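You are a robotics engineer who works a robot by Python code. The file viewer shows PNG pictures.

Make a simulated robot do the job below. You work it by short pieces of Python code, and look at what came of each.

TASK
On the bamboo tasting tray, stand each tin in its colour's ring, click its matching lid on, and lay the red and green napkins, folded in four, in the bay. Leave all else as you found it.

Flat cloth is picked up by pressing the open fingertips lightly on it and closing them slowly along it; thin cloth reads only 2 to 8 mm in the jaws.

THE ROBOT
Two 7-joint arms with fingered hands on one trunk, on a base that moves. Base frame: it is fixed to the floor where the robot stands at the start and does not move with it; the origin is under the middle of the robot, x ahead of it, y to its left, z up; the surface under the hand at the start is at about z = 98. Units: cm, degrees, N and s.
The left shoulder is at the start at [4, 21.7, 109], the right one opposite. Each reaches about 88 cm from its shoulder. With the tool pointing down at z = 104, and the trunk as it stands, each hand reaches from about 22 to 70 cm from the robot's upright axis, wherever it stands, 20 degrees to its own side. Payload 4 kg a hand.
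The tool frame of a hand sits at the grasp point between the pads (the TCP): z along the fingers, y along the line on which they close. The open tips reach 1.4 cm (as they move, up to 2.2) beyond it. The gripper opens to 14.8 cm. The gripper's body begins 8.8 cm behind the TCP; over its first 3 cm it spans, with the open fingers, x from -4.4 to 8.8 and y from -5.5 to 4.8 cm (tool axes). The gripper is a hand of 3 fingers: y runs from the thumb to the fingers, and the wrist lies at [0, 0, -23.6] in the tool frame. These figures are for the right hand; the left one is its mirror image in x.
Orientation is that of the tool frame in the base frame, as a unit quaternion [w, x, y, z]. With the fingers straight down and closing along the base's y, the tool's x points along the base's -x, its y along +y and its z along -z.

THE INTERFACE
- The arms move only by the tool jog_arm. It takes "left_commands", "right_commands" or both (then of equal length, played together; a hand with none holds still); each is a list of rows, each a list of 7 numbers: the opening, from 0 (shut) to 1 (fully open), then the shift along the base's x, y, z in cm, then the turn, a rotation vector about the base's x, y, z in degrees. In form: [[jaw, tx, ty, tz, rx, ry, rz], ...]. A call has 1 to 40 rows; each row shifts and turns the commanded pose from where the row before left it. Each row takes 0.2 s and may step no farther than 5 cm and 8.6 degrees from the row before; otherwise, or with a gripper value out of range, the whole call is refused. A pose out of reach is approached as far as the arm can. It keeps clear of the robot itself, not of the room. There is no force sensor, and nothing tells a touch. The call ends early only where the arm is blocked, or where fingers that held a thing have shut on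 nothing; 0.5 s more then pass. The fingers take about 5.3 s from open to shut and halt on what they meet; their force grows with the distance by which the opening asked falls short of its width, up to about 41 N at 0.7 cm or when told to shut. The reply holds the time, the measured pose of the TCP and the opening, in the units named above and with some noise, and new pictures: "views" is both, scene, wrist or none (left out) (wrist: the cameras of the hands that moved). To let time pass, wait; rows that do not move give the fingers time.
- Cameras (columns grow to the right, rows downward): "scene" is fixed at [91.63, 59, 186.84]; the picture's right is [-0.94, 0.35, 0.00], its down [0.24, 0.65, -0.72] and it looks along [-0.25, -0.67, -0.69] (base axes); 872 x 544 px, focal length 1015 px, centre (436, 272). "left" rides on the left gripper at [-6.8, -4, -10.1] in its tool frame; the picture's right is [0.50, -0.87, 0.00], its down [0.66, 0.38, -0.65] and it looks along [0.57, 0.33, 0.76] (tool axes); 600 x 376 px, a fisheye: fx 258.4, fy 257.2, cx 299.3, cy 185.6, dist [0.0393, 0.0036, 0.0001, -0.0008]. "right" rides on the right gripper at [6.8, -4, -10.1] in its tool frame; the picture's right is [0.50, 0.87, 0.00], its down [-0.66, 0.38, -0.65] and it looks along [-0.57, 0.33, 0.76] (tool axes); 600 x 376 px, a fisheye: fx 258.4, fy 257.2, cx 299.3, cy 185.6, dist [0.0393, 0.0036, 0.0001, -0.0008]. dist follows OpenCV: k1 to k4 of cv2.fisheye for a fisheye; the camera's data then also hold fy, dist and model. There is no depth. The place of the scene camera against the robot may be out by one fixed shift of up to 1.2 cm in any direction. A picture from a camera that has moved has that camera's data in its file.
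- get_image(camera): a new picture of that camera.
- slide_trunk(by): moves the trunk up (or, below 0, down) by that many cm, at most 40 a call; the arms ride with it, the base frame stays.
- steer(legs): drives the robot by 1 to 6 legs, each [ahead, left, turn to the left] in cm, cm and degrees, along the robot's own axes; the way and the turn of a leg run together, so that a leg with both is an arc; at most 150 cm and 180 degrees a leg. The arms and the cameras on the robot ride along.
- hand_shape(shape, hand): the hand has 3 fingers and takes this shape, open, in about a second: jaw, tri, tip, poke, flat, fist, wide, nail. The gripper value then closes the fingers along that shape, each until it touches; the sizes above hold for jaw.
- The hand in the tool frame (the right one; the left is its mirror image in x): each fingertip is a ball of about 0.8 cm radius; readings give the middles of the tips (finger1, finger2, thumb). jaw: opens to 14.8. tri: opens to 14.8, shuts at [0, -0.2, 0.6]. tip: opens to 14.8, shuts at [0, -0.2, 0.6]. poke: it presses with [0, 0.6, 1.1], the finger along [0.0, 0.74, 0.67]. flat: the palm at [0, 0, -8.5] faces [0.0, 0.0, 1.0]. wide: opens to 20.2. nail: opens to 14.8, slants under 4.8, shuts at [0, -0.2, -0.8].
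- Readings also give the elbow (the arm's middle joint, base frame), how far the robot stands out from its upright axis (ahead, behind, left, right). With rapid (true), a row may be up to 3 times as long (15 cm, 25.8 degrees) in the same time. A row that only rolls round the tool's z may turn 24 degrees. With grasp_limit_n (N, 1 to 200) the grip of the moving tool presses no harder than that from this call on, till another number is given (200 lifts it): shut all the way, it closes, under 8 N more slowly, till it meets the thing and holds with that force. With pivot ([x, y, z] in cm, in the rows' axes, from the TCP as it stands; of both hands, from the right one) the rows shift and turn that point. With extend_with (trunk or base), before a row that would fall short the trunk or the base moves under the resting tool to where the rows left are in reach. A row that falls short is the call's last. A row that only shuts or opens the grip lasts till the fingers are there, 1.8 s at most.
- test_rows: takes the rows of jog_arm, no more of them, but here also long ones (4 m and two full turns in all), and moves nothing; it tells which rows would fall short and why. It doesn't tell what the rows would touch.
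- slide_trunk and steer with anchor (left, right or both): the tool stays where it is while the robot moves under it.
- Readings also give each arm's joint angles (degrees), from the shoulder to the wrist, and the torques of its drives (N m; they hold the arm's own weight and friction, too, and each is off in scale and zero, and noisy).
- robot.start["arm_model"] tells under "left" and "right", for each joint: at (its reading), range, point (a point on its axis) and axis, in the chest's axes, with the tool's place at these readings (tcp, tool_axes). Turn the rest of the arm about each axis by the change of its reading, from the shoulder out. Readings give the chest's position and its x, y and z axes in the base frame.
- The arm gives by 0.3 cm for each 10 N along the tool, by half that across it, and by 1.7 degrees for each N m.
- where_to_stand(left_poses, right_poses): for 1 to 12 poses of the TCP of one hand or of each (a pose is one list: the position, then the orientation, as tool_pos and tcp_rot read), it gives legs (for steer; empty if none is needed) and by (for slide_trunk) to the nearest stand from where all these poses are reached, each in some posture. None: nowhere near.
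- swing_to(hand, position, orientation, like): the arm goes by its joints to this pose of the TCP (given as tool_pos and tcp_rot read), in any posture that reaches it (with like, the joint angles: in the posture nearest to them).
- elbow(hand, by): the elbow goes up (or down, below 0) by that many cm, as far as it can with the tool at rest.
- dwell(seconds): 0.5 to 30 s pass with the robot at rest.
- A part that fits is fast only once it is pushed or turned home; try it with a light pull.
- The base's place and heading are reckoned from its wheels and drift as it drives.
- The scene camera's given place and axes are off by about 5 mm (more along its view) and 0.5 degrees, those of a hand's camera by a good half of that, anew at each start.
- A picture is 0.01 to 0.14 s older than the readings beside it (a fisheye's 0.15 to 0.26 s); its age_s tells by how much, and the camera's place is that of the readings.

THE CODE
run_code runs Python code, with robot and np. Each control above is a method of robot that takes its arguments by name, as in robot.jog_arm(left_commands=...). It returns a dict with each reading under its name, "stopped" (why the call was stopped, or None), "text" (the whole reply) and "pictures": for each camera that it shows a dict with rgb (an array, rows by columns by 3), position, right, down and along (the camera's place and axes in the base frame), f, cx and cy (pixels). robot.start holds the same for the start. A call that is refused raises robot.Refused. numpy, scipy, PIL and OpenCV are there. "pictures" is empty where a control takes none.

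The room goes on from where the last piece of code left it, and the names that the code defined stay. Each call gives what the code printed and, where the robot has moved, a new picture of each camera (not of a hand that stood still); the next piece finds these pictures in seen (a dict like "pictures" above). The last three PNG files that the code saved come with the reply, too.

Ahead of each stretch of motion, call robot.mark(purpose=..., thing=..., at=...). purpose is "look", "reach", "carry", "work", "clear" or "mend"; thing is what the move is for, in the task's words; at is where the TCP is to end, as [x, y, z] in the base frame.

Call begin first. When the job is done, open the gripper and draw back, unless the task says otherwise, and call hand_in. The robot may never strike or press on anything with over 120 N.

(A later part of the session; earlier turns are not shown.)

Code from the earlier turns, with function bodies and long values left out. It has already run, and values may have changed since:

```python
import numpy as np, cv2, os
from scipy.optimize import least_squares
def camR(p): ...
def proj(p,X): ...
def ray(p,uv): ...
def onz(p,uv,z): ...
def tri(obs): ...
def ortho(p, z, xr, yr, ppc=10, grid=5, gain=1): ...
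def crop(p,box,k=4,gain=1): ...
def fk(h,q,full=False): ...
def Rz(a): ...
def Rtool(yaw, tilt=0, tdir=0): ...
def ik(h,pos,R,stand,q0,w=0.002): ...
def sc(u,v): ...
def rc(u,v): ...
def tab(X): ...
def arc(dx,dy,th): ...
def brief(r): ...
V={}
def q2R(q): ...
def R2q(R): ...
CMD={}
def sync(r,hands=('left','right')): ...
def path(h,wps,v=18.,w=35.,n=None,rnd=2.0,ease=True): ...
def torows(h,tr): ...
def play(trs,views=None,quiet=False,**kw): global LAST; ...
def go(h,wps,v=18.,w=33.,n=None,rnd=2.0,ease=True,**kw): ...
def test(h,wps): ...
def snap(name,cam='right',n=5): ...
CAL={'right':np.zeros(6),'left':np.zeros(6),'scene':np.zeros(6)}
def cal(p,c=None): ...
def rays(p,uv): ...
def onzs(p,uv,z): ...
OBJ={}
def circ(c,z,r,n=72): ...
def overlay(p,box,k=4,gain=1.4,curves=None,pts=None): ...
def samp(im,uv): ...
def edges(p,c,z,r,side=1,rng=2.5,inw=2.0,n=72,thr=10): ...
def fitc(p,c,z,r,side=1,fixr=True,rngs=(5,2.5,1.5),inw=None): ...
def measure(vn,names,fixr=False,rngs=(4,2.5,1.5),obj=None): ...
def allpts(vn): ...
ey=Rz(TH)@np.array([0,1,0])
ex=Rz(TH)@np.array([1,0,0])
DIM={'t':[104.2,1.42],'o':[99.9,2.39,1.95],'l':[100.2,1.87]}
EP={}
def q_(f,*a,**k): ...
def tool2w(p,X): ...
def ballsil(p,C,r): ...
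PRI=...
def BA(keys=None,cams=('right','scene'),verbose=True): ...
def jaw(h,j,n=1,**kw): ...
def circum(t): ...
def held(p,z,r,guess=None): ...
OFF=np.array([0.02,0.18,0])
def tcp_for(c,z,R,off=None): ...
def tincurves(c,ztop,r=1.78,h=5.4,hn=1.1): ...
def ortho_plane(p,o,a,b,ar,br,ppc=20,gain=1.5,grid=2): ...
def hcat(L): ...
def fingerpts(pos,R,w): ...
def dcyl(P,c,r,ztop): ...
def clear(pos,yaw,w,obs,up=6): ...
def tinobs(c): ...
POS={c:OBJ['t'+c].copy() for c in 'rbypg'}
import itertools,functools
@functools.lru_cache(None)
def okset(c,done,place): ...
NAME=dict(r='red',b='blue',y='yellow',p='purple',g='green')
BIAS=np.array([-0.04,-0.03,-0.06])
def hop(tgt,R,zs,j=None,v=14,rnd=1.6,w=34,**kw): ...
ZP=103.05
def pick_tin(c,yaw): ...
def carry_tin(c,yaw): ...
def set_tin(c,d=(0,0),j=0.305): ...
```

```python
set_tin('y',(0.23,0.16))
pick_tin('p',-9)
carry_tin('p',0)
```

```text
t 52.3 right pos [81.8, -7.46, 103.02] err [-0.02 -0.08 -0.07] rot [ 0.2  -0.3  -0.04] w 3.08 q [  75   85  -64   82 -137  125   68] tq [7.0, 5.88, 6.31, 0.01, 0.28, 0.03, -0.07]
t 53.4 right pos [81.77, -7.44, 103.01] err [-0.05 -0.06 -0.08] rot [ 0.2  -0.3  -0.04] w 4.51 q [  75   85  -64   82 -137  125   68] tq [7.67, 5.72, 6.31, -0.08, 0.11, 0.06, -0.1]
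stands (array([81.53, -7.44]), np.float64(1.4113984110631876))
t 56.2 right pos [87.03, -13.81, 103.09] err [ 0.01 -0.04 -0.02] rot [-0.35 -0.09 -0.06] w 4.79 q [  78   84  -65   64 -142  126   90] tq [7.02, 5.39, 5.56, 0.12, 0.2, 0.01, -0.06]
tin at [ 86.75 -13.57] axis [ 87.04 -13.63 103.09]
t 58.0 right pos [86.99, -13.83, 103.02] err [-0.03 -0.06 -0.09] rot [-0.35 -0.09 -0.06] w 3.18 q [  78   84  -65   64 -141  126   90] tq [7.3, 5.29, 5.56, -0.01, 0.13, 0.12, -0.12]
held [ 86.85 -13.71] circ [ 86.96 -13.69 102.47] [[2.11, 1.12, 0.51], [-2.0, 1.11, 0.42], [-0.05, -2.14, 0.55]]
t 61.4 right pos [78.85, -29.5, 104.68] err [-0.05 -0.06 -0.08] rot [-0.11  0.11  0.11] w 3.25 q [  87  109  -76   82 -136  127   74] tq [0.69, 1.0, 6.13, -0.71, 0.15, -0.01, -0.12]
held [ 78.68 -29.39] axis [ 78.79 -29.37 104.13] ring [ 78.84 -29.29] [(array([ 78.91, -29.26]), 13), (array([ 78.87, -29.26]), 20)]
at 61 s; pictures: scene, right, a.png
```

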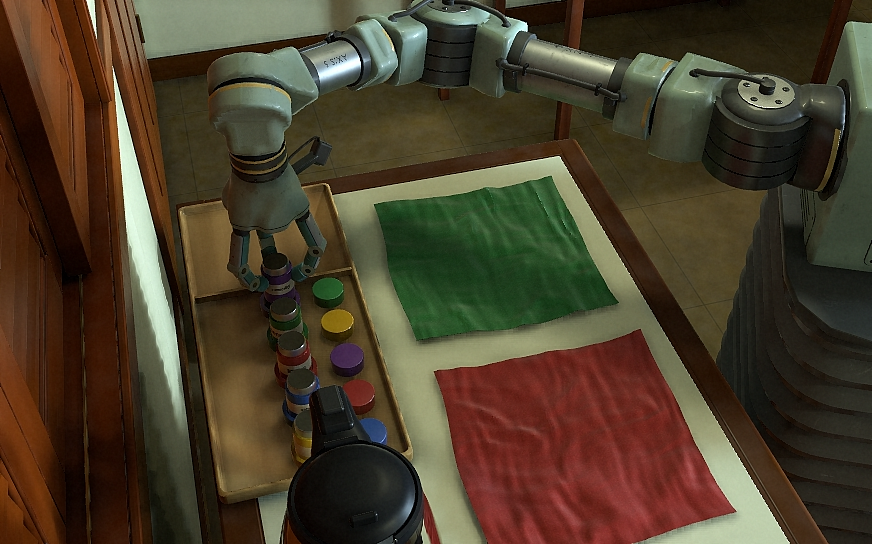

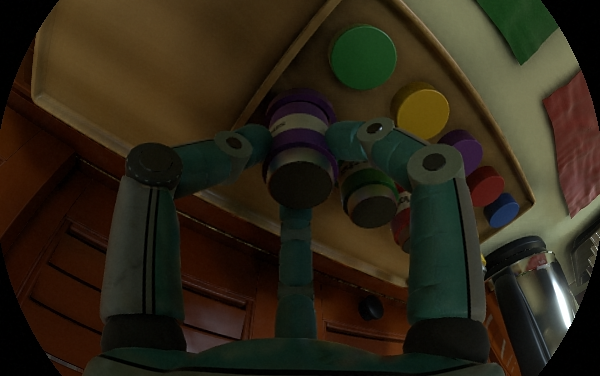

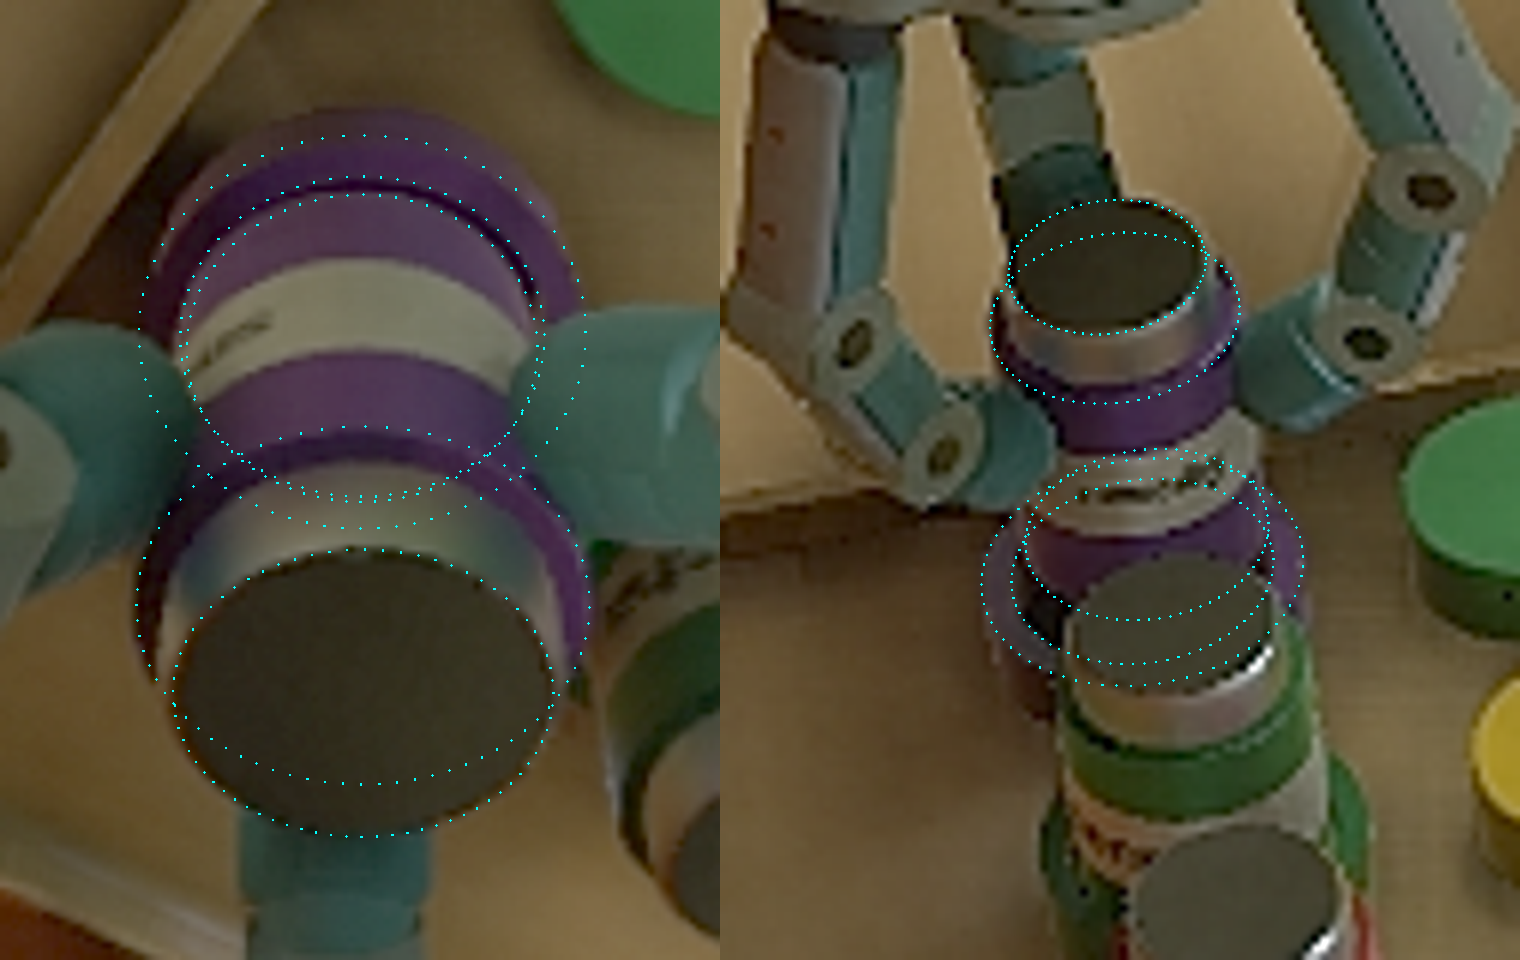

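```python
set_tin('p',(0.19,0.12),j=0.32)
print(POS)
snap('s10','scene')
crop(V['s10'],(230,230,400,470),5,1.5).save('a.png')
yaws=np.arange(-45,46,5); print('   ',yaws)
def lidobs(c,z): return [(c,1.87,z)]
for order in ('gyprb',):
    left=set('gyprb'); on=set()
    for c in order:
        left.discard(c)
        obs=[o for k in POS for o in tinobs(POS[k])]+[o for k in left for o in lidobs(OBJ['l'+k],100.55)]+[o for k in on for o in lidobs(POS[k],105.2)]
        print('pick',c,np.array([clear(np.r_[OBJ['l'+c],100.7],y,4.7,obs) for y in yaws]).round(1))
        obs=[o for k in POS if k!=c for o in tinobs(POS[k])]+[o for k in on for o in lidobs(POS[k],105.2)]
        print('put ',c,np.array([clear(np.r_[POS[c],105.2],y,4.6,obs) for y in yaws]).round(1))
        on.add(c)
```

```text
t 62.5 right pos [79.05, -29.38, 103.06] err [-0.04 -0.06 -0.03] rot [-0.11  0.11  0.11] w 3.22 q [  89  109  -80   82 -134  123   76] tq [0.65, 0.35, 5.88, -0.63, 0.17, -0.08, -0.05]
t 63.8 right pos [79.06, -29.37, 103.02] err [-0.03 -0.05 -0.07] rot [-0.11  0.11  0.11] w 4.65 q [  89  109  -80   82 -134  123   76] tq [0.34, 0.81, 6.2, -0.63, 0.13, 0.06, -0.11]
stands (array([ 78.87, -29.31]), np.float64(1.4028982291792593))
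{'r': array([ 80.15, -18.43]), 'b': array([ 80.74, -12.97]), 'y': array([81.53, -7.44]), 'p': array([ 78.87, -29.31]), 'g': array([ 79.51, -23.68])}
    [-45 -40 -35 -30 -25 -20 -15 -10  -5   0   5  10  15  20  25  30  35  40  45]
pick g [-1.5 -1.7 -1.7 -1.6 -1.3 -1.  -0.5 -0.1  0.4  0.3  0.2  0.2  0.3  0.4  0.1 -0.2 -0.4 -0.5 -0.7]
put  g [ 0.2  0.4  0.7  0.5  0.3  0.2  0.1  0.   0.   0.   0.1  0.3  0.5  0.7  0.5  0.2  0.  -0.1 -0.2]
pick y [-1.8 -2.1 -2.2 -2.  -1.7 -1.3 -0.8 -0.3  0.1  0.1  0.   0.1  0.2  0.4  0.1 -0.2 -0.4 -0.5 -0.7]
put  y [-0.7 -0.6 -0.4  0.   0.2  0.1 -0.  -0.  -0.   0.   0.1  0.3  0.5  0.7  0.9  0.8  0.4 -0.1 -0.6]
pick p [-1.6 -1.7 -1.7 -1.6 -1.3 -0.9 -0.5 -0.1  0.3  0.1 -0.   0.   0.2  0.4  0.1 -0.2 -0.4 -0.5 -0.6]
put  p [-0.2  0.1  0.4  0.7  1.   1.3  1.6  1.9  2.   1.7  1.4  1.1  0.8  0.5  0.2 -0.1 -0.3 -0.4 -0.6]
pick r [-1.7 -1.8 -1.8 -1.7 -1.4 -1.  -0.5 -0.1 -0.1 -0.3 -0.4 -0.4 -0.2  0.   0.1 -0.1 -0.3 -0.5 -0.6]
put  r [ 0.3  0.2 -0.1 -0.4 -0.6 -0.7 -0.9 -0.9 -0.9 -0.9 -0.8 -0.6 -0.4 -0.1  0.1  0.4  0.2  0.1 -0. ]
pick b [-1.8 -2.1 -2.1 -1.9 -1.6 -1.1 -0.6 -0.2  0.3  0.7  0.8  0.4  0.  -0.3 -0.5 -0.3  0.1  0.1  0.2]
put  b [-0.1  0.1  0.1 -0.2 -0.4 -0.6 -0.7 -0.8 -0.8 -0.7 -0.7 -0.5 -0.3 -0.   0.1 -0.2 -0.4 -0.6 -0.7]
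at 64 s; pictures: scene, right, a.png
```

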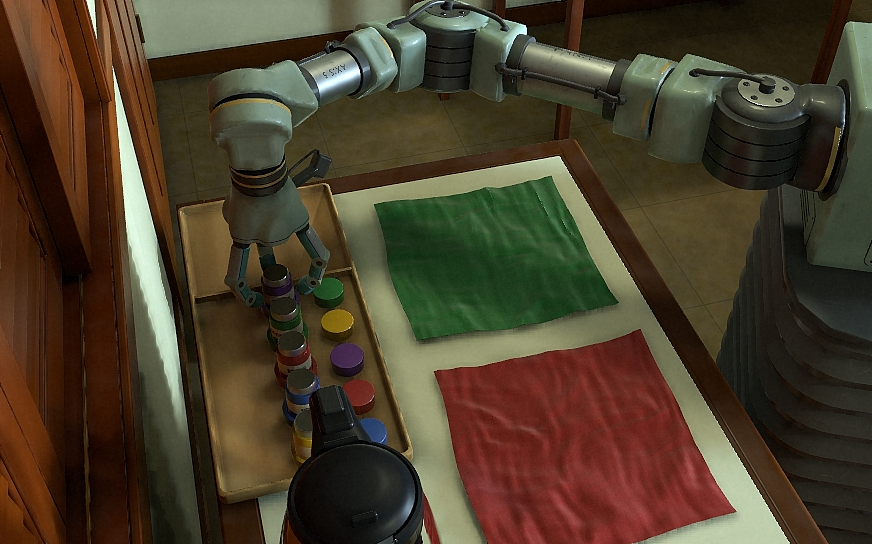

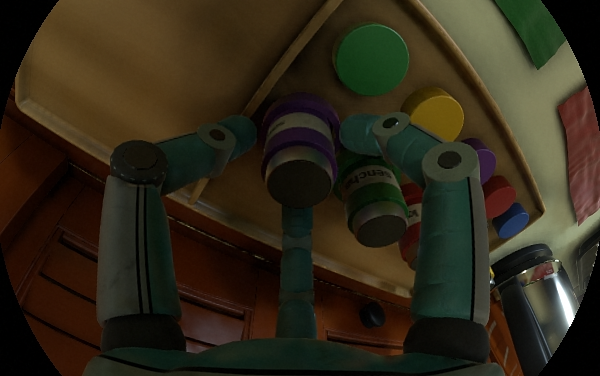

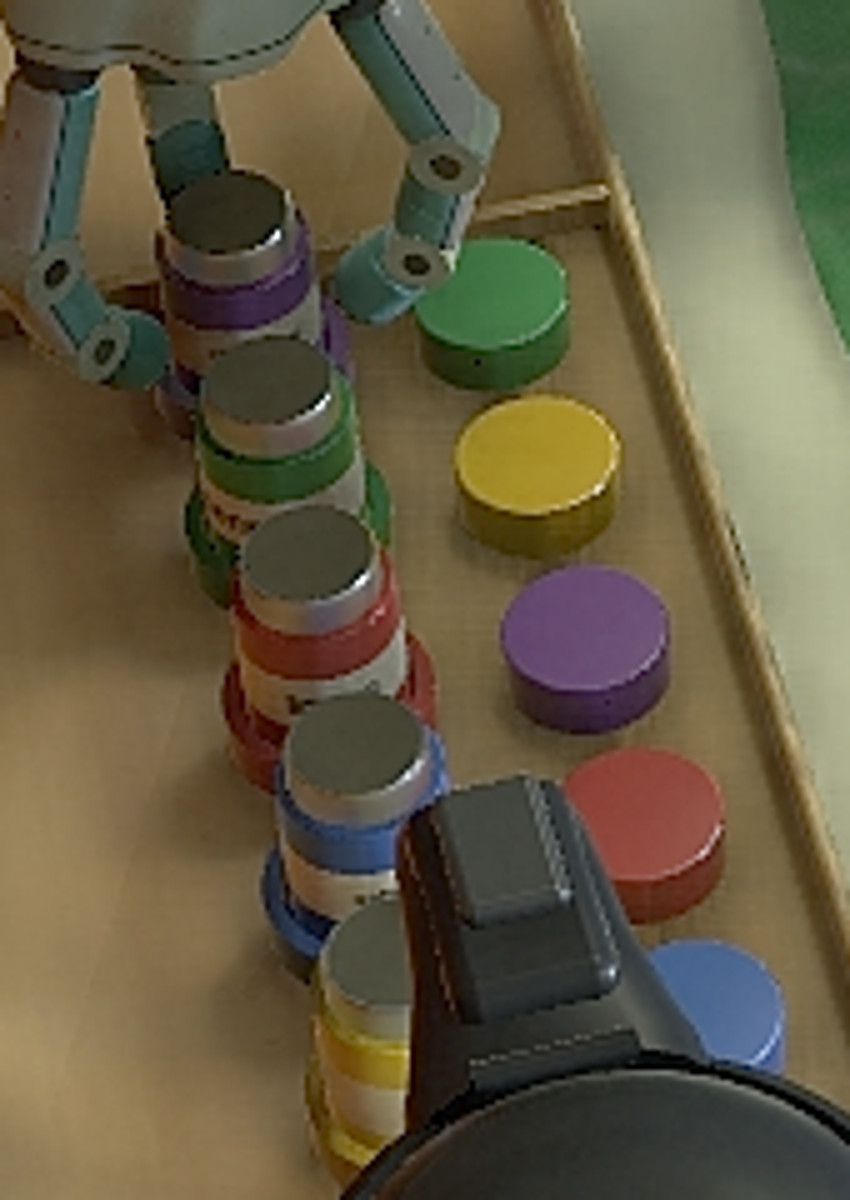

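```python
O_=np.r_[OBJ['lg'],0]
def topv(p,z,ar,br,ppc=40,gain=1.7): 
    # a = -ey (right), b = ex (up), origin at green lid
    return ortho_plane(p,O_+[0,0,z],-ey,ex,ar,br,ppc,gain,1)
L=[topv(V[k],100.3,(-8,6),(-7,4)) for k in ('r5','rhp','s10')]
hcat(L).save('a.png')
L=[topv(V[k],100.3,(-29,-15),(-7,4)) for k in ('r3','rhy','r4')]
hcat(L).save('b.png')
```

```text
at 64 s; pictures: a.png, b.png
```

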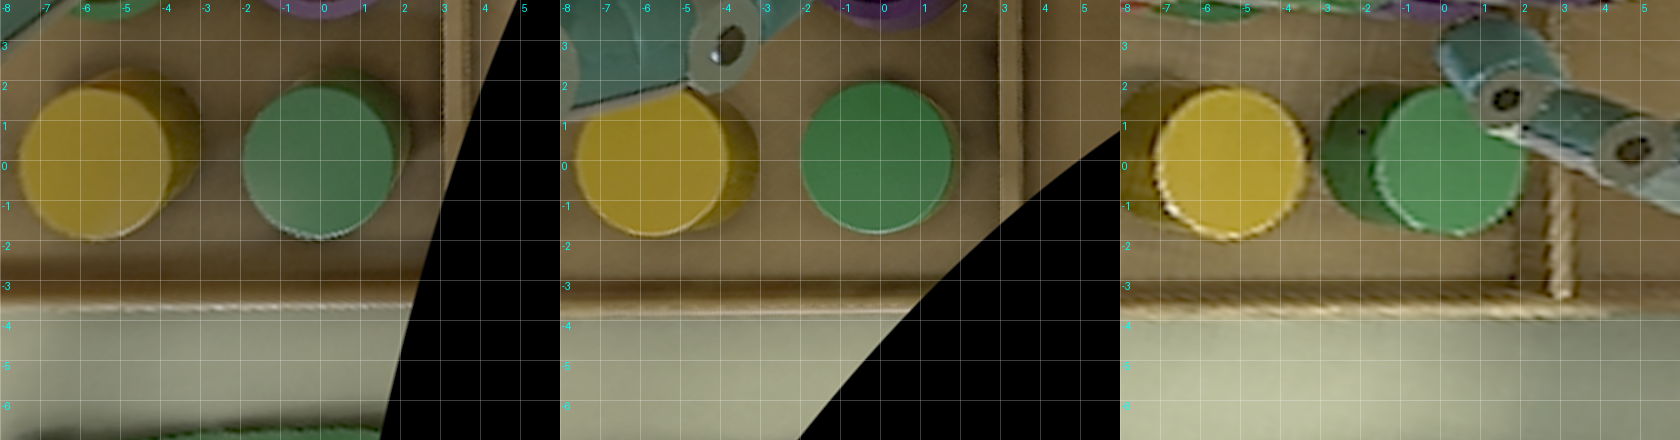

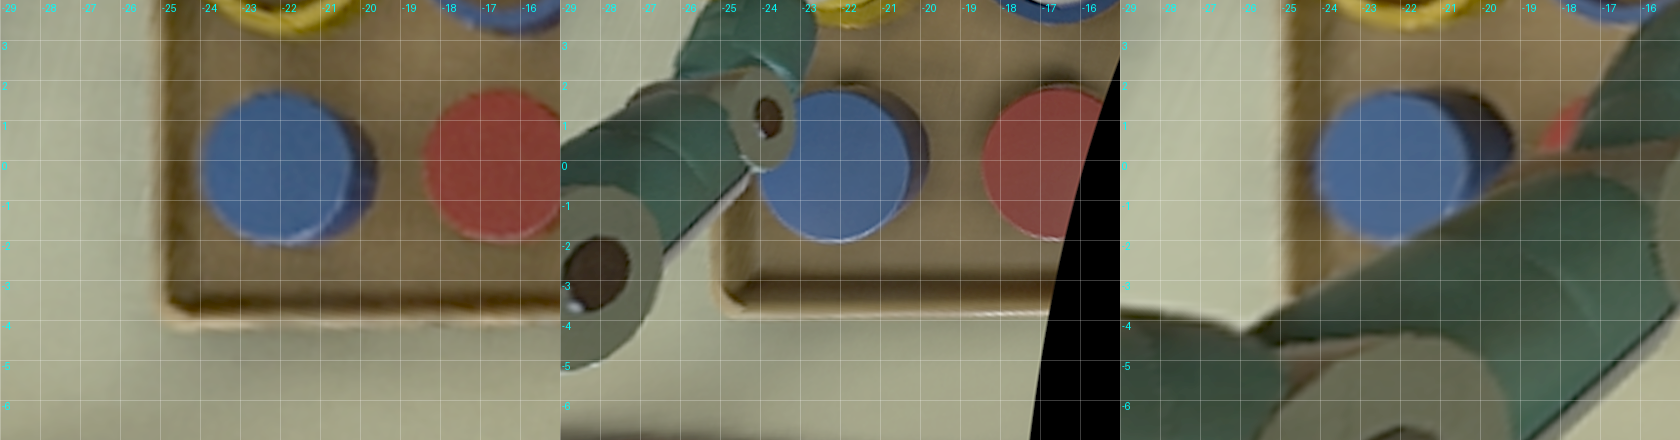

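```python
def dot(p,uv,rad=4):
    u,v=int(round(uv[0])),int(round(uv[1])); g=p['rgb'][v-rad:v+rad+1,u-rad:u+rad+1].astype(float).sum(2)
    w=np.clip((g.max()+g.min())/2-g,0,None); yy,xx=np.mgrid[-rad:rad+1,-rad:rad+1]; return np.array([u+(w*xx).sum()/w.sum(),v+(w*yy).sum()/w.sum()])
def joint(p,sp,uh,us):
    er=np.array([0.866,0.5,0]);et=np.array([0.5,-0.866,0])
    def f(x):
        return np.r_[proj(cal(p),tool2w(p,x[0]*er+x[2]*et+[0,0,x[1]]))-uh,(proj(cal(sp),tool2w(p,x[0]*er-x[2]*et+[0,0,x[1]]))-us)*2]
    r=least_squares(f,[5,-3,1]); return r.x,r.fun
print(joint(V['r5'],V['s5'],(200+1112/6-.42,60+393/6-.42),(170+716/8-.44,190+453/8-.44)))
print(joint(V['r5'],V['s5'],(442,161),(170+762/8-.44,190+268/8-.44)))
print(joint(V['r7'],V['s7'],(180+958/5-.4,40+447/5-.4),(150+653/6-.42,200+534/6-.42)))
print(joint(V['r7'],V['s7'],(431,163.5),(150+700/6-.42,200+412/6-.42)))
p=V['r5']; er=p['tR']@np.array([0.866,0.5,0])
def fplane(k,kp): 
    p=V[kp]; er=p['tR']@np.array([0.866,0.5,0]); return ortho_plane(V[k],p['tp'],er,(0,0,1),(0,8),(-3,10),50,1.7,1)
hcat([fplane('r5','r5'),fplane('s5','r5'),fplane('r7','r7'),fplane('s7','r7')]).save('a.png')
```

```text
(array([ 4.62, -1.63,  1.13]), array([ 1.63, -0.42, -2.24,  0.87]))
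(array([ 5.71, -4.18,  0.61]), array([ 1.48,  1.33, -0.82,  3.34]))
(array([ 4.04, -1.68,  1.24]), array([ 0.66,  0.06, -0.83,  0.53]))
(array([ 5.27, -4.43,  0.97]), array([ 0.59,  0.94, -0.22,  2.06]))
at 64 s; pictures: a.png
```

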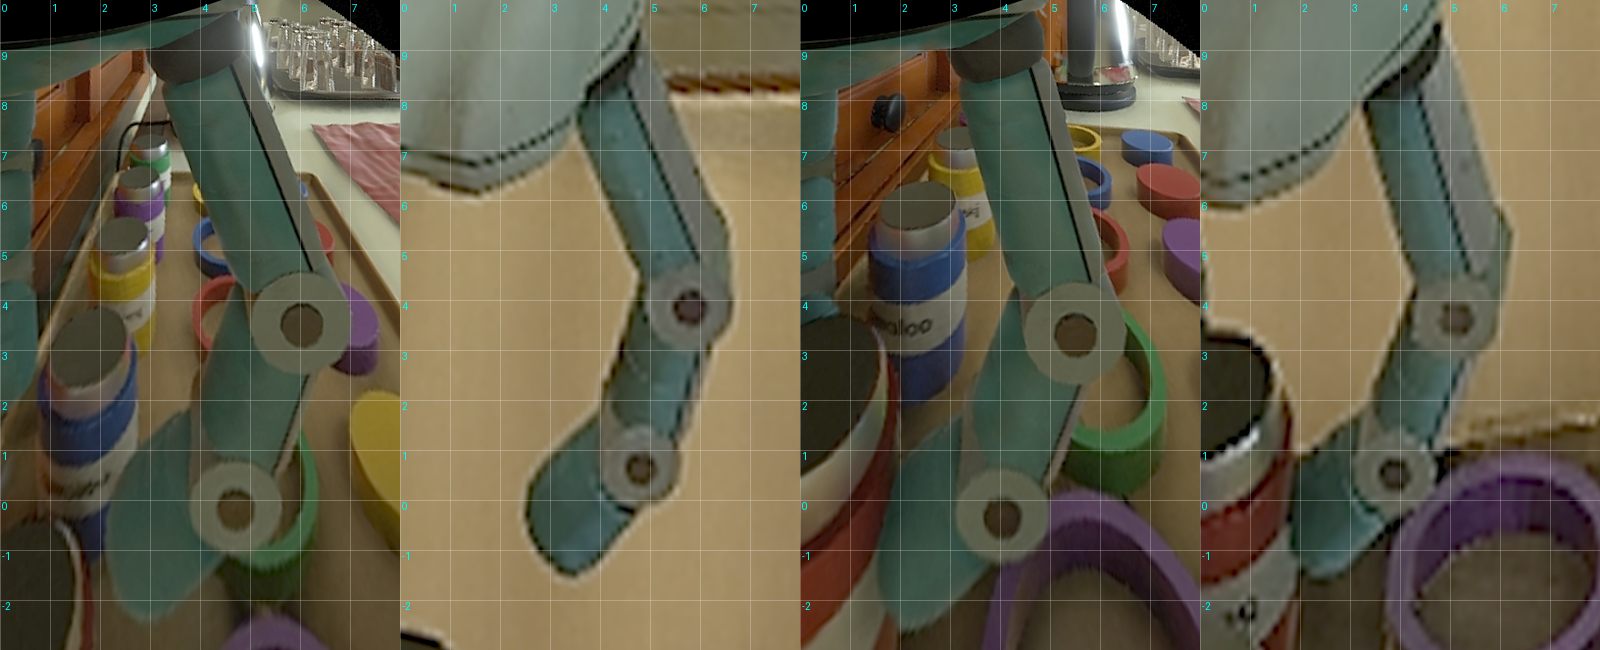

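```python
def fingerpts(pos,R,w):
    rt=w/2+0.8; prof=np.array([[rt,0.55,0.82],[2.7+0.39*w,-1.6,0.97],[4.5+0.245*w,-4.4,1.0],[4.0,-8.8,1.05],[4.2,-12,1.3]])
    t=np.linspace(0,4,41); r,z,rad=[np.interp(t,range(5),prof[:,k]) for k in range(3)]; out=[]
    for az in (30,150,-90): out.append(np.stack([r*np.cos(np.radians(az)),r*np.sin(np.radians(az)),z],1))
    return np.vstack(out)@R.T+pos,np.tile(rad,3)
def clear(pos,yaw,w,obs,up=5,rims=False):
    m=9
    for dz in np.arange(0,up+.1,0.5):
        P,rad=fingerpts(np.array(pos)+[0,0,dz],Rtool(yaw),w)
        for c,r,z in obs: m=min(m,(dcyl(P,c,r,z)-rad).min())
        d=np.maximum(np.abs(P-[81,2,108])-[1.6,3.5,10.5],0); m=min(m,(np.linalg.norm(d,axis=1)-rad).min()-0.2)
        if rims:
            a=(P-O_)@(-ey); b=(P-O_)@ex
            for dd,zt in ((np.maximum(b+3.65,0),99.8),(np.maximum(np.abs(a-3.3)-0.25,0),99.95),(np.maximum(a+25.15,0),99.8)):
                m=min(m,(np.hypot(dd,np.maximum(P[:,2]-zt,0))-rad).min())
    return m
yaws=np.arange(-16,64,3)
@functools.lru_cache(None)
def okl(c,done,put):
    obs=[o for k in POS if not(put and k==c) for o in tinobs(POS[k])]+[o for k in done for o in lidobs(POS[k],105.1)]
    if not put: obs+=[o for k in 'gyprb' if k not in done and k!=c for o in lidobs(OBJ['l'+k],100.55)]
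    return np.array([clear(np.r_[POS[c],105.1] if put else np.r_[OBJ['l'+c],100.6],y,4.2 if put else 4.35,obs,2 if put else 5,not put) for y in yaws])
res=[]
for order in itertools.permutations('gyprb'):
    cost=np.abs(yaws-0)*0.5; back=[]; done=''; pos=POS['p']; trav=0;cl=[]
    for c in order:
        for pl in (0,1):
            ck=okl(c,''.join(sorted(done)),pl); cl.append(ck)
            M=cost[None,:]+np.abs(yaws[:,None]-yaws[None,:])*0.5 if back else np.diag(cost)+1e6*(1-np.eye(len(yaws)))
            back.append(M.argmin(1)); cost=M.min(1)+np.maximum(0,0.45-ck)**2*800
            n=POS[c] if pl else OBJ['l'+c]; trav+=np.linalg.norm(n-pos);pos=n
        done+=c
    i=cost.argmin(); tot=cost[i]; ys=[]
    for b,ck in zip(back[::-1],cl[::-1]): ys.append((int(yaws[i]),round(float(ck[i]),2))); i=b[i]
    res.append((round(tot+trav),''.join(order),round(trav),ys[::-1]))
for a in sorted(res)[:8]: print(a)
```

```text
(905, 'ygprb', 123, [(32, -0.13), (32, 0.66), (50, 0.16), (11, 0.46), (-7, 0.15), (-7, 2.17), (-7, 0.03), (29, 0.5), (-7, 0.08), (23, 0.27)])
(909, 'gyprb', 108, [(32, -0.13), (11, 0.46), (-4, 0.12), (11, 0.45), (-7, 0.15), (-7, 2.17), (-7, 0.03), (29, 0.5), (-7, 0.08), (23, 0.27)])
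(919, 'ypgrb', 105, [(14, -0.14), (11, 0.45), (-7, 0.15), (-7, 2.42), (50, 0.16), (26, 0.54), (-7, 0.03), (29, 0.5), (-7, 0.08), (23, 0.27)])
(922, 'yprbg', 122, [(14, -0.14), (11, 0.45), (-7, 0.15), (-7, 2.42), (-7, 0.03), (17, 0.41), (-7, 0.08), (23, 0.27), (50, 0.16), (20, 0.27)])
(925, 'yprgb', 122, [(14, -0.14), (11, 0.45), (-7, 0.15), (-7, 2.42), (-7, 0.03), (20, 0.54), (50, 0.16), (20, 0.27), (-7, 0.08), (23, 0.27)])
(930, 'prbyg', 132, [(14, -0.15), (-7, 2.42), (-7, 0.16), (17, 0.41), (-7, 0.08), (29, 0.59), (53, 0.05), (32, 0.66), (50, 0.16), (20, 0.27)])
(934, 'rbpyg', 123, [(14, -0.14), (17, 0.41), (-7, 0.08), (29, 0.59), (50, 0.1), (38, 0.4), (53, 0.05), (32, 0.66), (50, 0.16), (20, 0.27)])
(953, 'prybg', 115, [(14, -0.15), (-7, 2.42), (-7, 0.16), (20, 0.54), (53, 0.05), (11, 0.45), (-7, 0.08), (23, 0.27), (50, 0.16), (20, 0.27)])
at 64 s; pictures: none, as the robot has not moved
```

```python
def reach_lid(c,yaw,zs=108.3,j=0.29):
    R=Rtool(yaw); t=np.r_[OBJ['l'+c],102.3]
    robot.mark(purpose='reach',thing=NAME[c]+' lid',at=[t[0],t[1],100.6])
    hop(t,R,zs,j)
    p=snap('rl'+c); sp=snap('sl'+c,'scene'); f=fitc(p,OBJ['l'+c],DIM['l'][0],DIM['l'][1],fixr=False,rngs=(4,2,1.5))
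    f2=fitc(p,f[0],DIM['l'][0],DIM['l'][1],rngs=(2,1.5)); ax=tool2w(p,np.r_[circum(p['tips']),0.55])
    print('lid',f[0],'r',f[1],len(f[2]),'fixed r',f2[0],'axis',ax,'tcp',p['tp'])
    cur=[circ(f2[0],DIM['l'][0],DIM['l'][1]),circ(f2[0],DIM['l'][0]-1.45,DIM['l'][1])]
    u,v=proj(cal(sp),np.r_[OBJ['l'+c],102]).astype(int)
    hcat([overlay(p,(220,40,380,220),5,1.8,curves=cur),overlay(sp,(u-55,v-60,u+55,v+52),8,1.5,curves=cur)]).save('a.png')
    return f2[0],ax
reach_lid('g',31)
```

```text
t 66.5 right pos [73.01, -28.63, 102.28] err [-0.09 -0.07 -0.08] rot [-0.11 -0.03 -0.15] w 4.3 q [  91  118  -82   99 -131  121   56] tq [-1.09, 0.48, 6.2, -0.44, 0.2, -0.06, -0.06]
lid [ 73.09 -28.6 ] r 1.8002853745455027 68 fixed r [ 73.04 -28.61] axis [ 73.02 -28.64 101.73] tcp [ 73.01 -28.63 102.28]
at 67 s; pictures: scene, right, a.png
```

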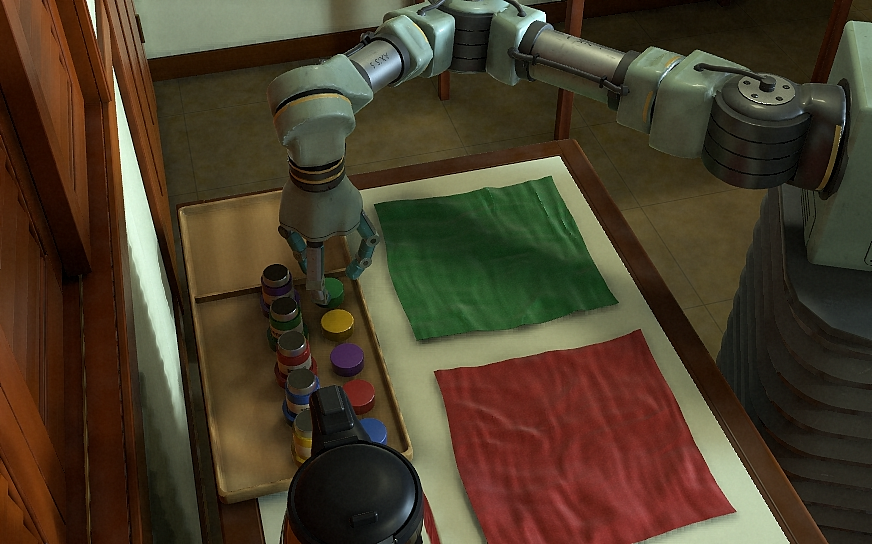

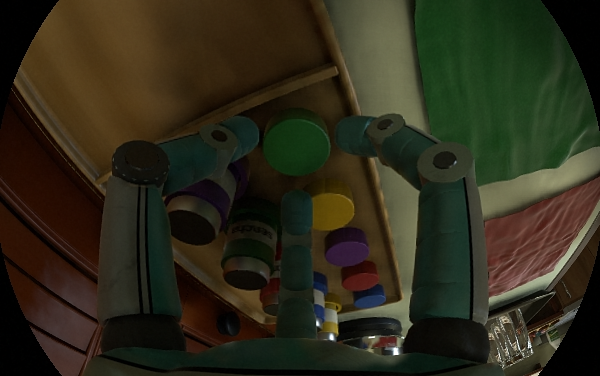

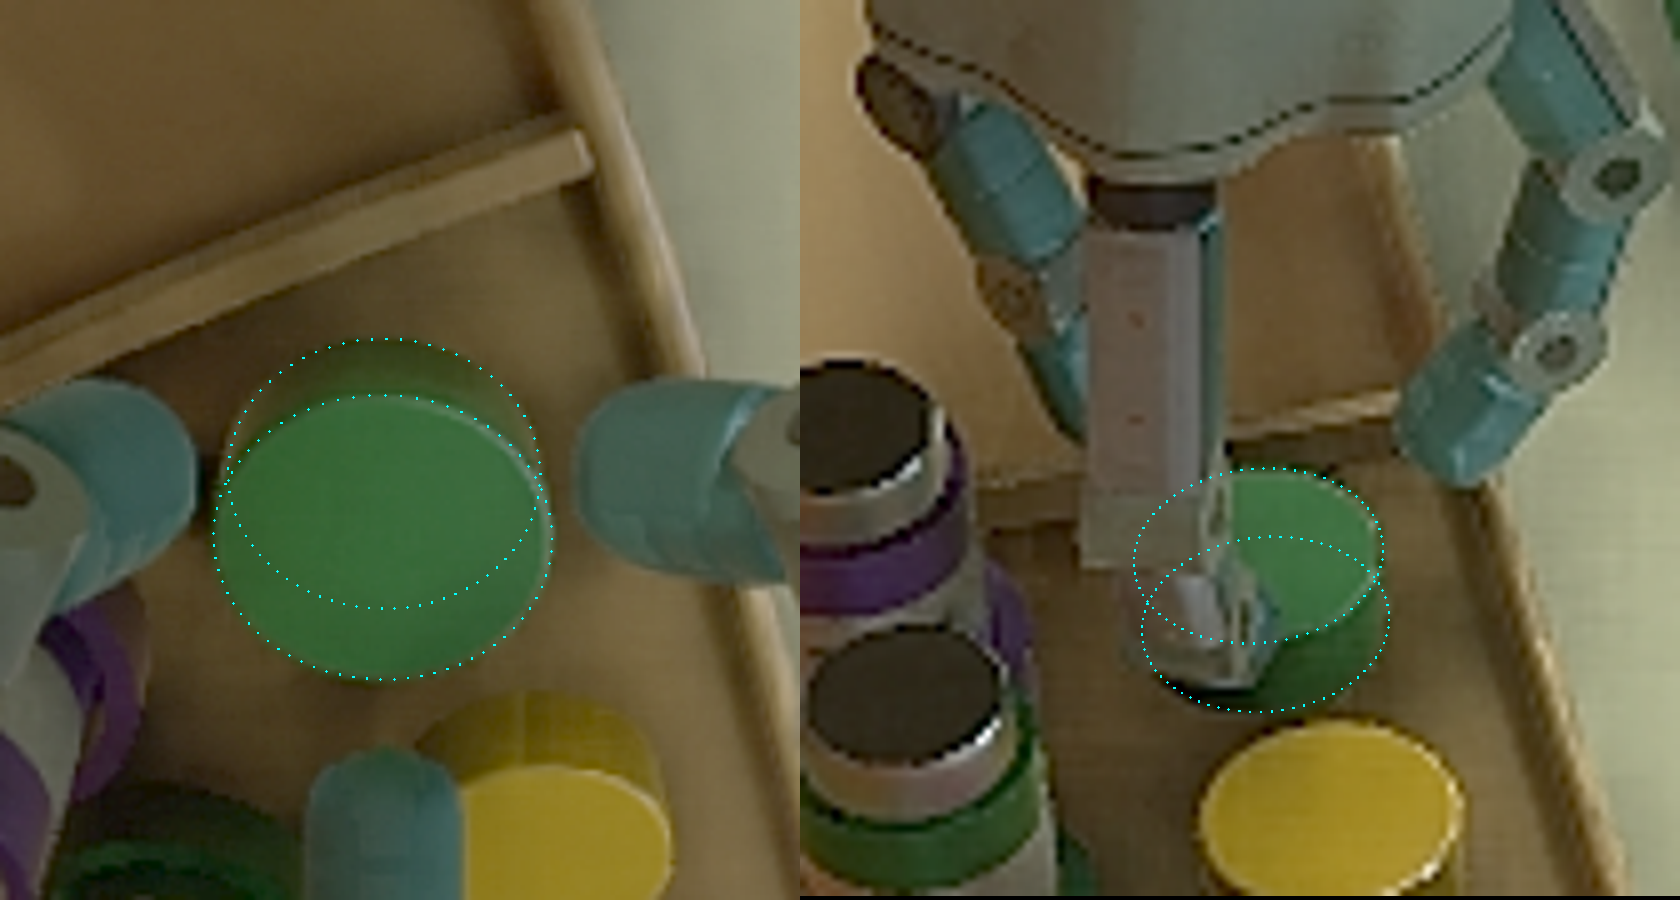

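```python
for vn in ('r9','rpb','rhb','rpg','rhg','rpy','rhy','rpp','rhp','rsp','rlg'):
    for c in 'gyprb':
        n='l'+c; f=fitc(V[vn],OBJ[n],DIM['l'][0],DIM['l'][1],1,False,(3,2,1.5))
        if f and len(f[2])>50 and f[3]<0.032 and abs(f[1]-1.84)<0.07: EP[vn,n,0]=f[2]; print(vn,n,f[0],round(f[1],3),len(f[2]),end=' | ')
print()
BA()
hcat([topv(V[k],100.3,(-8,4),(-6,3),45) for k in ('r6','rlg','rpb')]).save('a.png')
for k in ('r6','rlg','rpb'): 
    c=cal(V[k])['position']-O_; print(k,c@-ey,c@ex,c[2])
```

```text
r9 lp [ 74.4  -17.62] 1.826 62 | rpb lp [ 74.4 -17.7] 1.822 72 | rpb lb [75.61 -6.79] 1.852 64 | rhb lr [ 74.99 -12.19] 1.826 59 | rhg lp [ 74.32 -17.56] 1.842 71 | rhp lg [ 73.15 -28.56] 1.813 71 | rsp lg [ 73.11 -28.52] 1.817 70 | rsp lr [ 75.05 -12.05] 1.9 51 | rlg lg [ 73.09 -28.6 ] 1.8 68 | 
cal {'right': array([ 0.11,  0.36,  0.23,  0.18,  0.23, -0.36]), 'scene': array([-2.87, -0.93,  2.28, -0.01,  1.2 ,  1.17])} 
sd {'right': array([0.05, 0.15, 0.18, 0.09, 0.1 , 0.1 ]), 'scene': array([0.35, 0.31, 0.3 , 0.13, 0.16, 0.16])}
dim {'l': array([100.44,   1.85]), 'o': array([100.17,   2.37,   1.93]), 't': array([104.52,   1.4 ])} {'l': array([0.23, 0.  ]), 'o': array([0.23, 0.01, 0.01]), 't': array([0.23, 0.  ])}
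views {'r3': array([ 0.  ,  0.  ,  0.07, -0.01,  0.05, -0.02]), 'r4': array([ 0.01,  0.  , -0.01, -0.03,  0.1 , -0.04]), 'r5': array([ 0.06, -0.01,  0.04, -0.03,  0.03,  0.02]), 'r6': array([-0.05,  0.02,  0.01,  0.01, -0.01, -0.04]), 'r8': array([-0.02,  0.01, -0.02, -0.02, -0.01, -0.02]), 'r9': array([ 0.  , -0.02, -0.02,  0.02,  0.01, -0.  ]), 'rhb': array([-0.04,  0.01,  0.01, -0.01, -0.04, -0.01]), 'rhg': array([-0.04,  0.  ,  0.01, -0.  , -0.05, -0.01]), 'rhp': array([ 0.03, -0.01, -0.04,  0.03,  0.04,  0.02]), 'rlg': array([ 0.01, -0.01, -0.04,  0.01,  0.  , -0.  ]), 'rpb': array([-0.  ,  0.03, -0.02, -0.  , -0.02,  0.06]), 'rsp': array([ 0.01, -0.02,  0.01,  0.07, -0.09,  0.01])}
{'lb': array([75.75, -6.65]), 'lg': array([ 73.2 , -28.54]), 'lp': array([ 74.48, -17.61]), 'lr': array([ 75.15, -12.12]), 'ly': array([ 73.84, -23.08]), 'ob': array([ 80.91, -12.81]), 'og': array([ 79.63, -23.76]), 'op': array([ 78.98, -29.24]), 'or': array([ 80.26, -18.29]), 'oy': array([81.54, -7.34]), 'tb': array([ 85.8 , -24.48]), 'tg': array([87.74, -8.03]), 'tp': array([ 87.1 , -13.53]), 'tr': array([ 85.17, -29.94]), 'ty': array([ 86.45, -19.  ])}
rms 0.029080151416030705
r6 5.86088310169337 6.879295429207438 112.74549023425027
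rlg 6.97987596253335 -2.9203152685176064 112.45611451189667
rpb 0.15112984623154718 7.155714576032901 113.25551807489764
at 67 s; pictures: a.png
```

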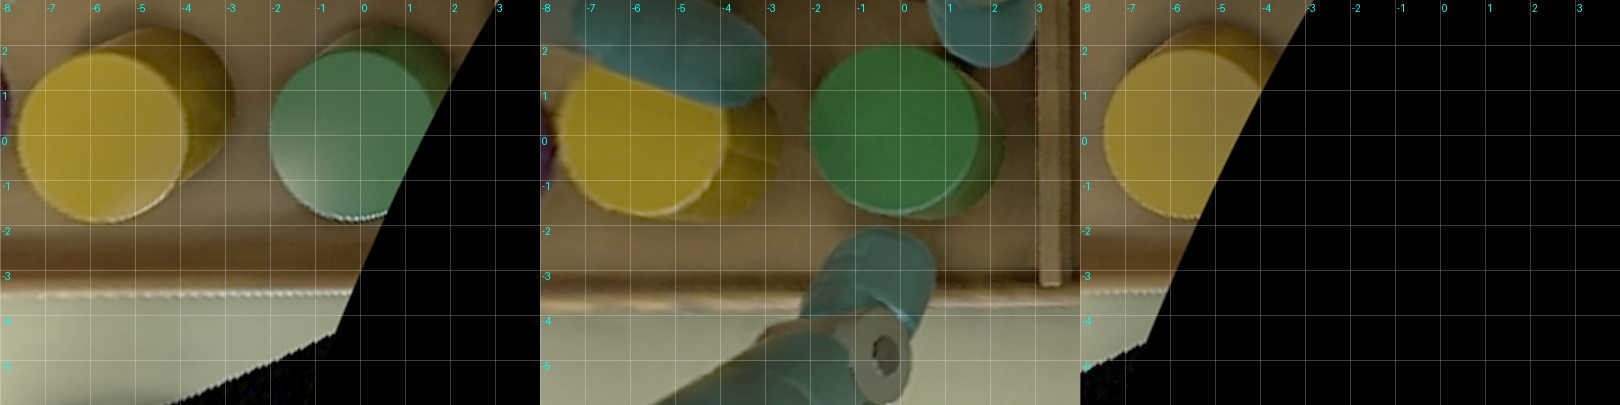

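```python
def heldres():
    E=[]
    for k in ('r7','rgb','rgg','rgy','rgp'):
        p=V[k]; h=held(p,DIM['t'][0],DIM['t'][1]); ax=tool2w(p,np.r_[circum(p['tips']),-1.5])
        e=np.r_[h-ax[:2],0]; E.append(camR(p)[0]@e); d=np.r_[p['along'][:2],0]; E.append(d@e/np.linalg.norm(d))
    return np.array(E).reshape(-1,2)
e=heldres(); print(e,e.mean(0))
p=V['rlg']; print(fitc(p,OBJ['lg'],DIM['l'][0],DIM['l'][1],rngs=(2,1.5))[0],p['tp'])
```

```text
[[-0.05  0.15]
 [ 0.01  0.05]
 [-0.04  0.11]
 [-0.07  0.08]
 [-0.06  0.03]] [-0.04  0.09]
[ 73.22 -28.53] [ 73.01 -28.63 102.28]
at 67 s; pictures: none, as the robot has not moved
```

```python
c0=CAL['right']+np.array([0.04,-0.068,-0.059,0,0,0])
PRI['right']=(np.r_[c0[:3],0,0,0],np.array([.01,.03,.03,.25,.25,.25]))
BA(verbose=False); print(CAL['right'],DIM,heldres().mean(0))
for c in 'bgyp': POS[c]=fitc(V['rs'+c],POS[c],DIM['t'][0],DIM['t'][1],rngs=(3,1.5))[0]
POS['r']=fitc(V['r9'],POS['r'],DIM['t'][0],DIM['t'][1],rngs=(3,1.5))[0]; print(POS)
ZL=100.55
def grip_lid(c,force=25):
    p=V['rl'+c]; f=fitc(p,OBJ['l'+c],DIM['l'][0],DIM['l'][1],rngs=(3,2,1.5))[0]; d=f-p['tp'][:2]; print('shift',d)
    assert np.linalg.norm(d)<0.4
    p0=CMD['right'][0]
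    go('right',[((p0[0]+d[0],p0[1]+d[1],p0[2]-0.4),),((p0[0]+d[0],p0[1]+d[1],ZL-BIAS[2]),None,0.268)],v=4,rnd=0.2)
    snap('rm'+c)
    r=jaw('right',0.0,1,grasp_limit_n=force)
    p=snap('rn'+c); sp=snap('sn'+c,'scene'); h=held(p,DIM['l'][0],DIM['l'][1]); print('held',h,'circ',tool2w(p,np.r_[circum(p['tips']),0.55]),p['tips'])
    cur=[circ(h,DIM['l'][0],DIM['l'][1]),circ(h,DIM['l'][0]-1.45,DIM['l'][1])]
    u,v=proj(cal(sp),np.r_[OBJ['l'+c],101]).astype(int)
    hcat([overlay(p,(220,60,380,240),5,1.8,curves=cur),overlay(sp,(u-55,v-60,u+55,v+52),8,1.5,curves=cur)]).save('b.png')
grip_lid('g')
```

```text
[ 0.15  0.31  0.18  0.14  0.2  -0.35] {'t': [np.float64(104.52890001254231), np.float64(1.4025654427043357)], 'o': [np.float64(100.18547790908579), np.float64(2.3648906100485316), np.float64(1.9259358718359199)], 'l': [np.float64(100.4514695261925), np.float64(1.8451420219900638)]} [-0.01  0.02]
{'r': array([ 80.21, -18.41]), 'b': array([ 80.79, -12.94]), 'y': array([81.58, -7.4 ]), 'p': array([ 78.93, -29.3 ]), 'g': array([ 79.55, -23.62])}
shift [0.14 0.06]
t 67.6 right pos [73.19, -28.49, 100.65] err [-0.05  0.    0.04] rot [-0.08 -0.14 -0.15] w 3.85 q [  92  117  -86   99 -130  118   58] tq [-2.12, -0.2, 5.14, -0.4, 0.18, 0.21, -0.03]
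t 68.6 right pos [73.2, -28.59, 100.5] err [-0.04 -0.1  -0.11] rot [ 0.   -0.   -0.15] w 3.39 q [  92  118  -86   99 -130  118   58] tq [-1.47, 0.08, 6.6, -0.3, 0.12, 0.07, -0.11]
held [ 73.19 -28.57] circ [ 73.15 -28.55  99.95] [[2.08, 1.2, 0.51], [-2.06, 1.16, 0.52], [-0.01, -2.3, 0.46]]
at 69 s; pictures: scene, right, b.png
```

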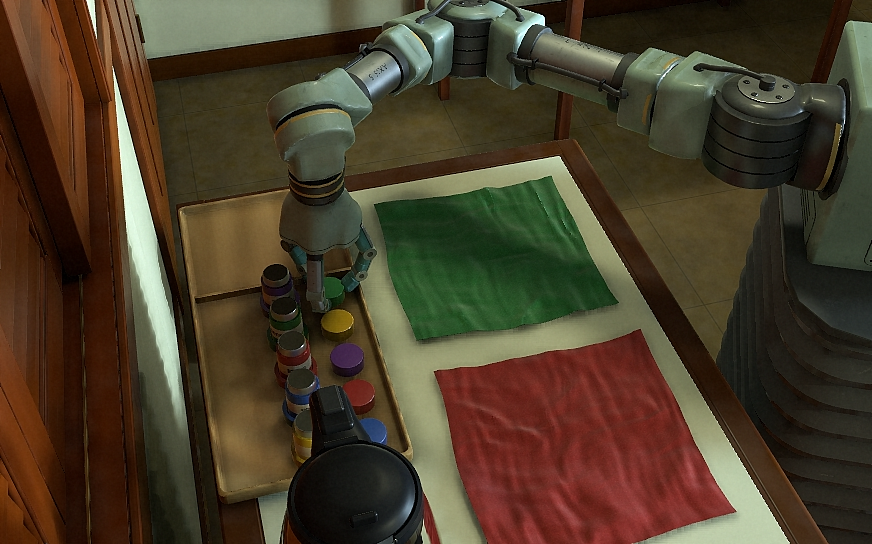

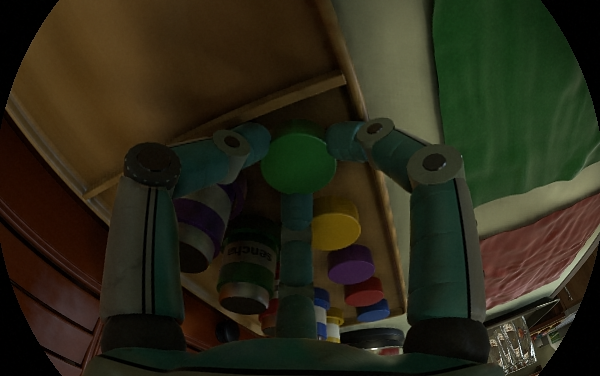

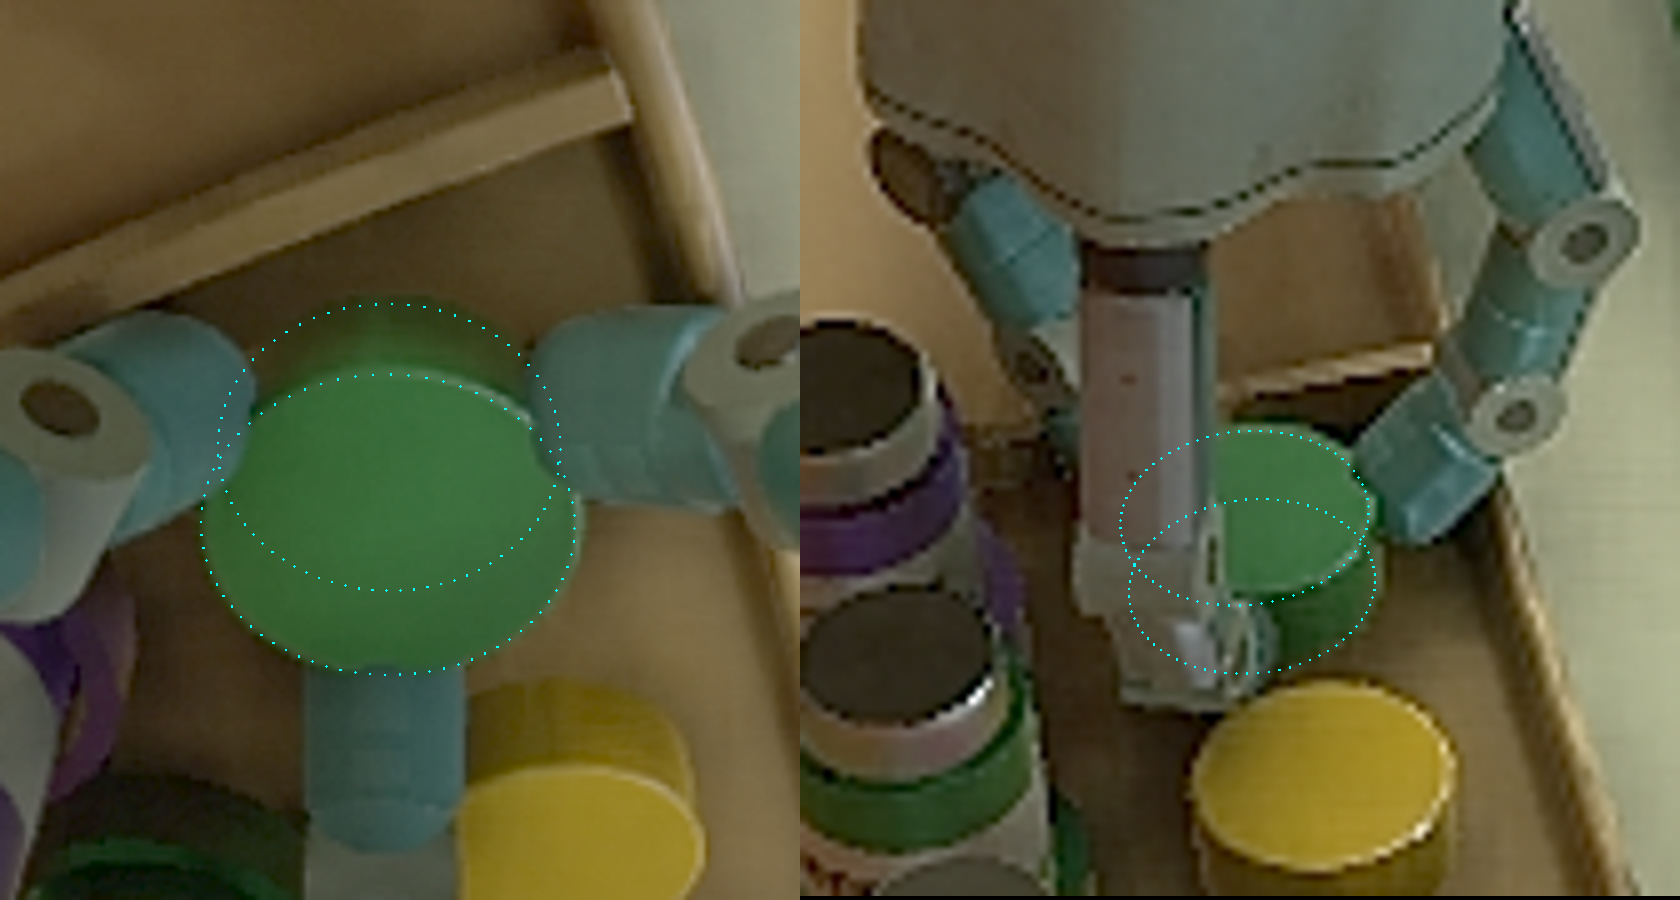

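```python
LOFF={}
def carry_lid(c,yaw):
    g=V['rn'+c]; h=held(g,DIM['l'][0]+0.03,DIM['l'][1]); off=(np.r_[h,g['tp'][2]]-g['tp'])@g['tR']; off[2]=0; LOFF[c]=off
    R=Rtool(yaw); t=tcp_for(POS[c],106.75,R,off)
    robot.mark(purpose='carry',thing=NAME[c]+' lid',at=[t[0],t[1],105])
    hop(t,R,108.0,rnd=1.5)
    return look_lid(c)
def look_lid(c):
    g=V['rn'+c]
    p=snap('ro'+c); sp=snap('so'+c,'scene')
    zl=DIM['l'][0]+0.03+p['tp'][2]-g['tp'][2]; f=fitc(p,(p['tp']+p['tR']@LOFF[c])[:2],zl,DIM['l'][1],fixr=False,rngs=(3,1.5)); h=fitc(p,f[0],zl,DIM['l'][1],rngs=(2,1.5))[0]
    ax=tool2w(p,np.r_[circum(p['tips']),0.55]); ft=fitc(p,POS[c],DIM['t'][0],DIM['t'][1],rngs=(2.5,1.5))
    print('lid',h,'free r',f[1],'axis',ax,'tin',POS[c],'seen',ft and (ft[0],len(ft[2])))
    cur=[circ(h,zl,DIM['l'][1]),circ(h,zl-1.45,DIM['l'][1])]+tincurves(POS[c],DIM['t'][0],hn=1.0)[:2]
    u,v=proj(cal(sp),np.r_[POS[c],105]).astype(int)
    hcat([overlay(p,(245,70,355,210),7,1.8,curves=cur),overlay(sp,(u-45,v-50,u+45,v+48),10,1.5,curves=cur)]).save('a.png')
carry_lid('g',17)
```

```text
t 70.8 right pos [79.58, -23.71, 106.73] err [-0.03 -0.12 -0.08] rot [-0.21 -0.15  0.14] w 3.39 q [  80  104  -67   84 -136  130   63] tq [2.28, 4.38, 5.76, -0.61, 0.12, -0.02, -0.08]
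lid [ 79.58 -23.71] free r 1.8455054224281133 axis [ 79.57 -23.64 106.18] tin [ 79.55 -23.62] seen None
at 71 s; pictures: scene, right, a.png
```

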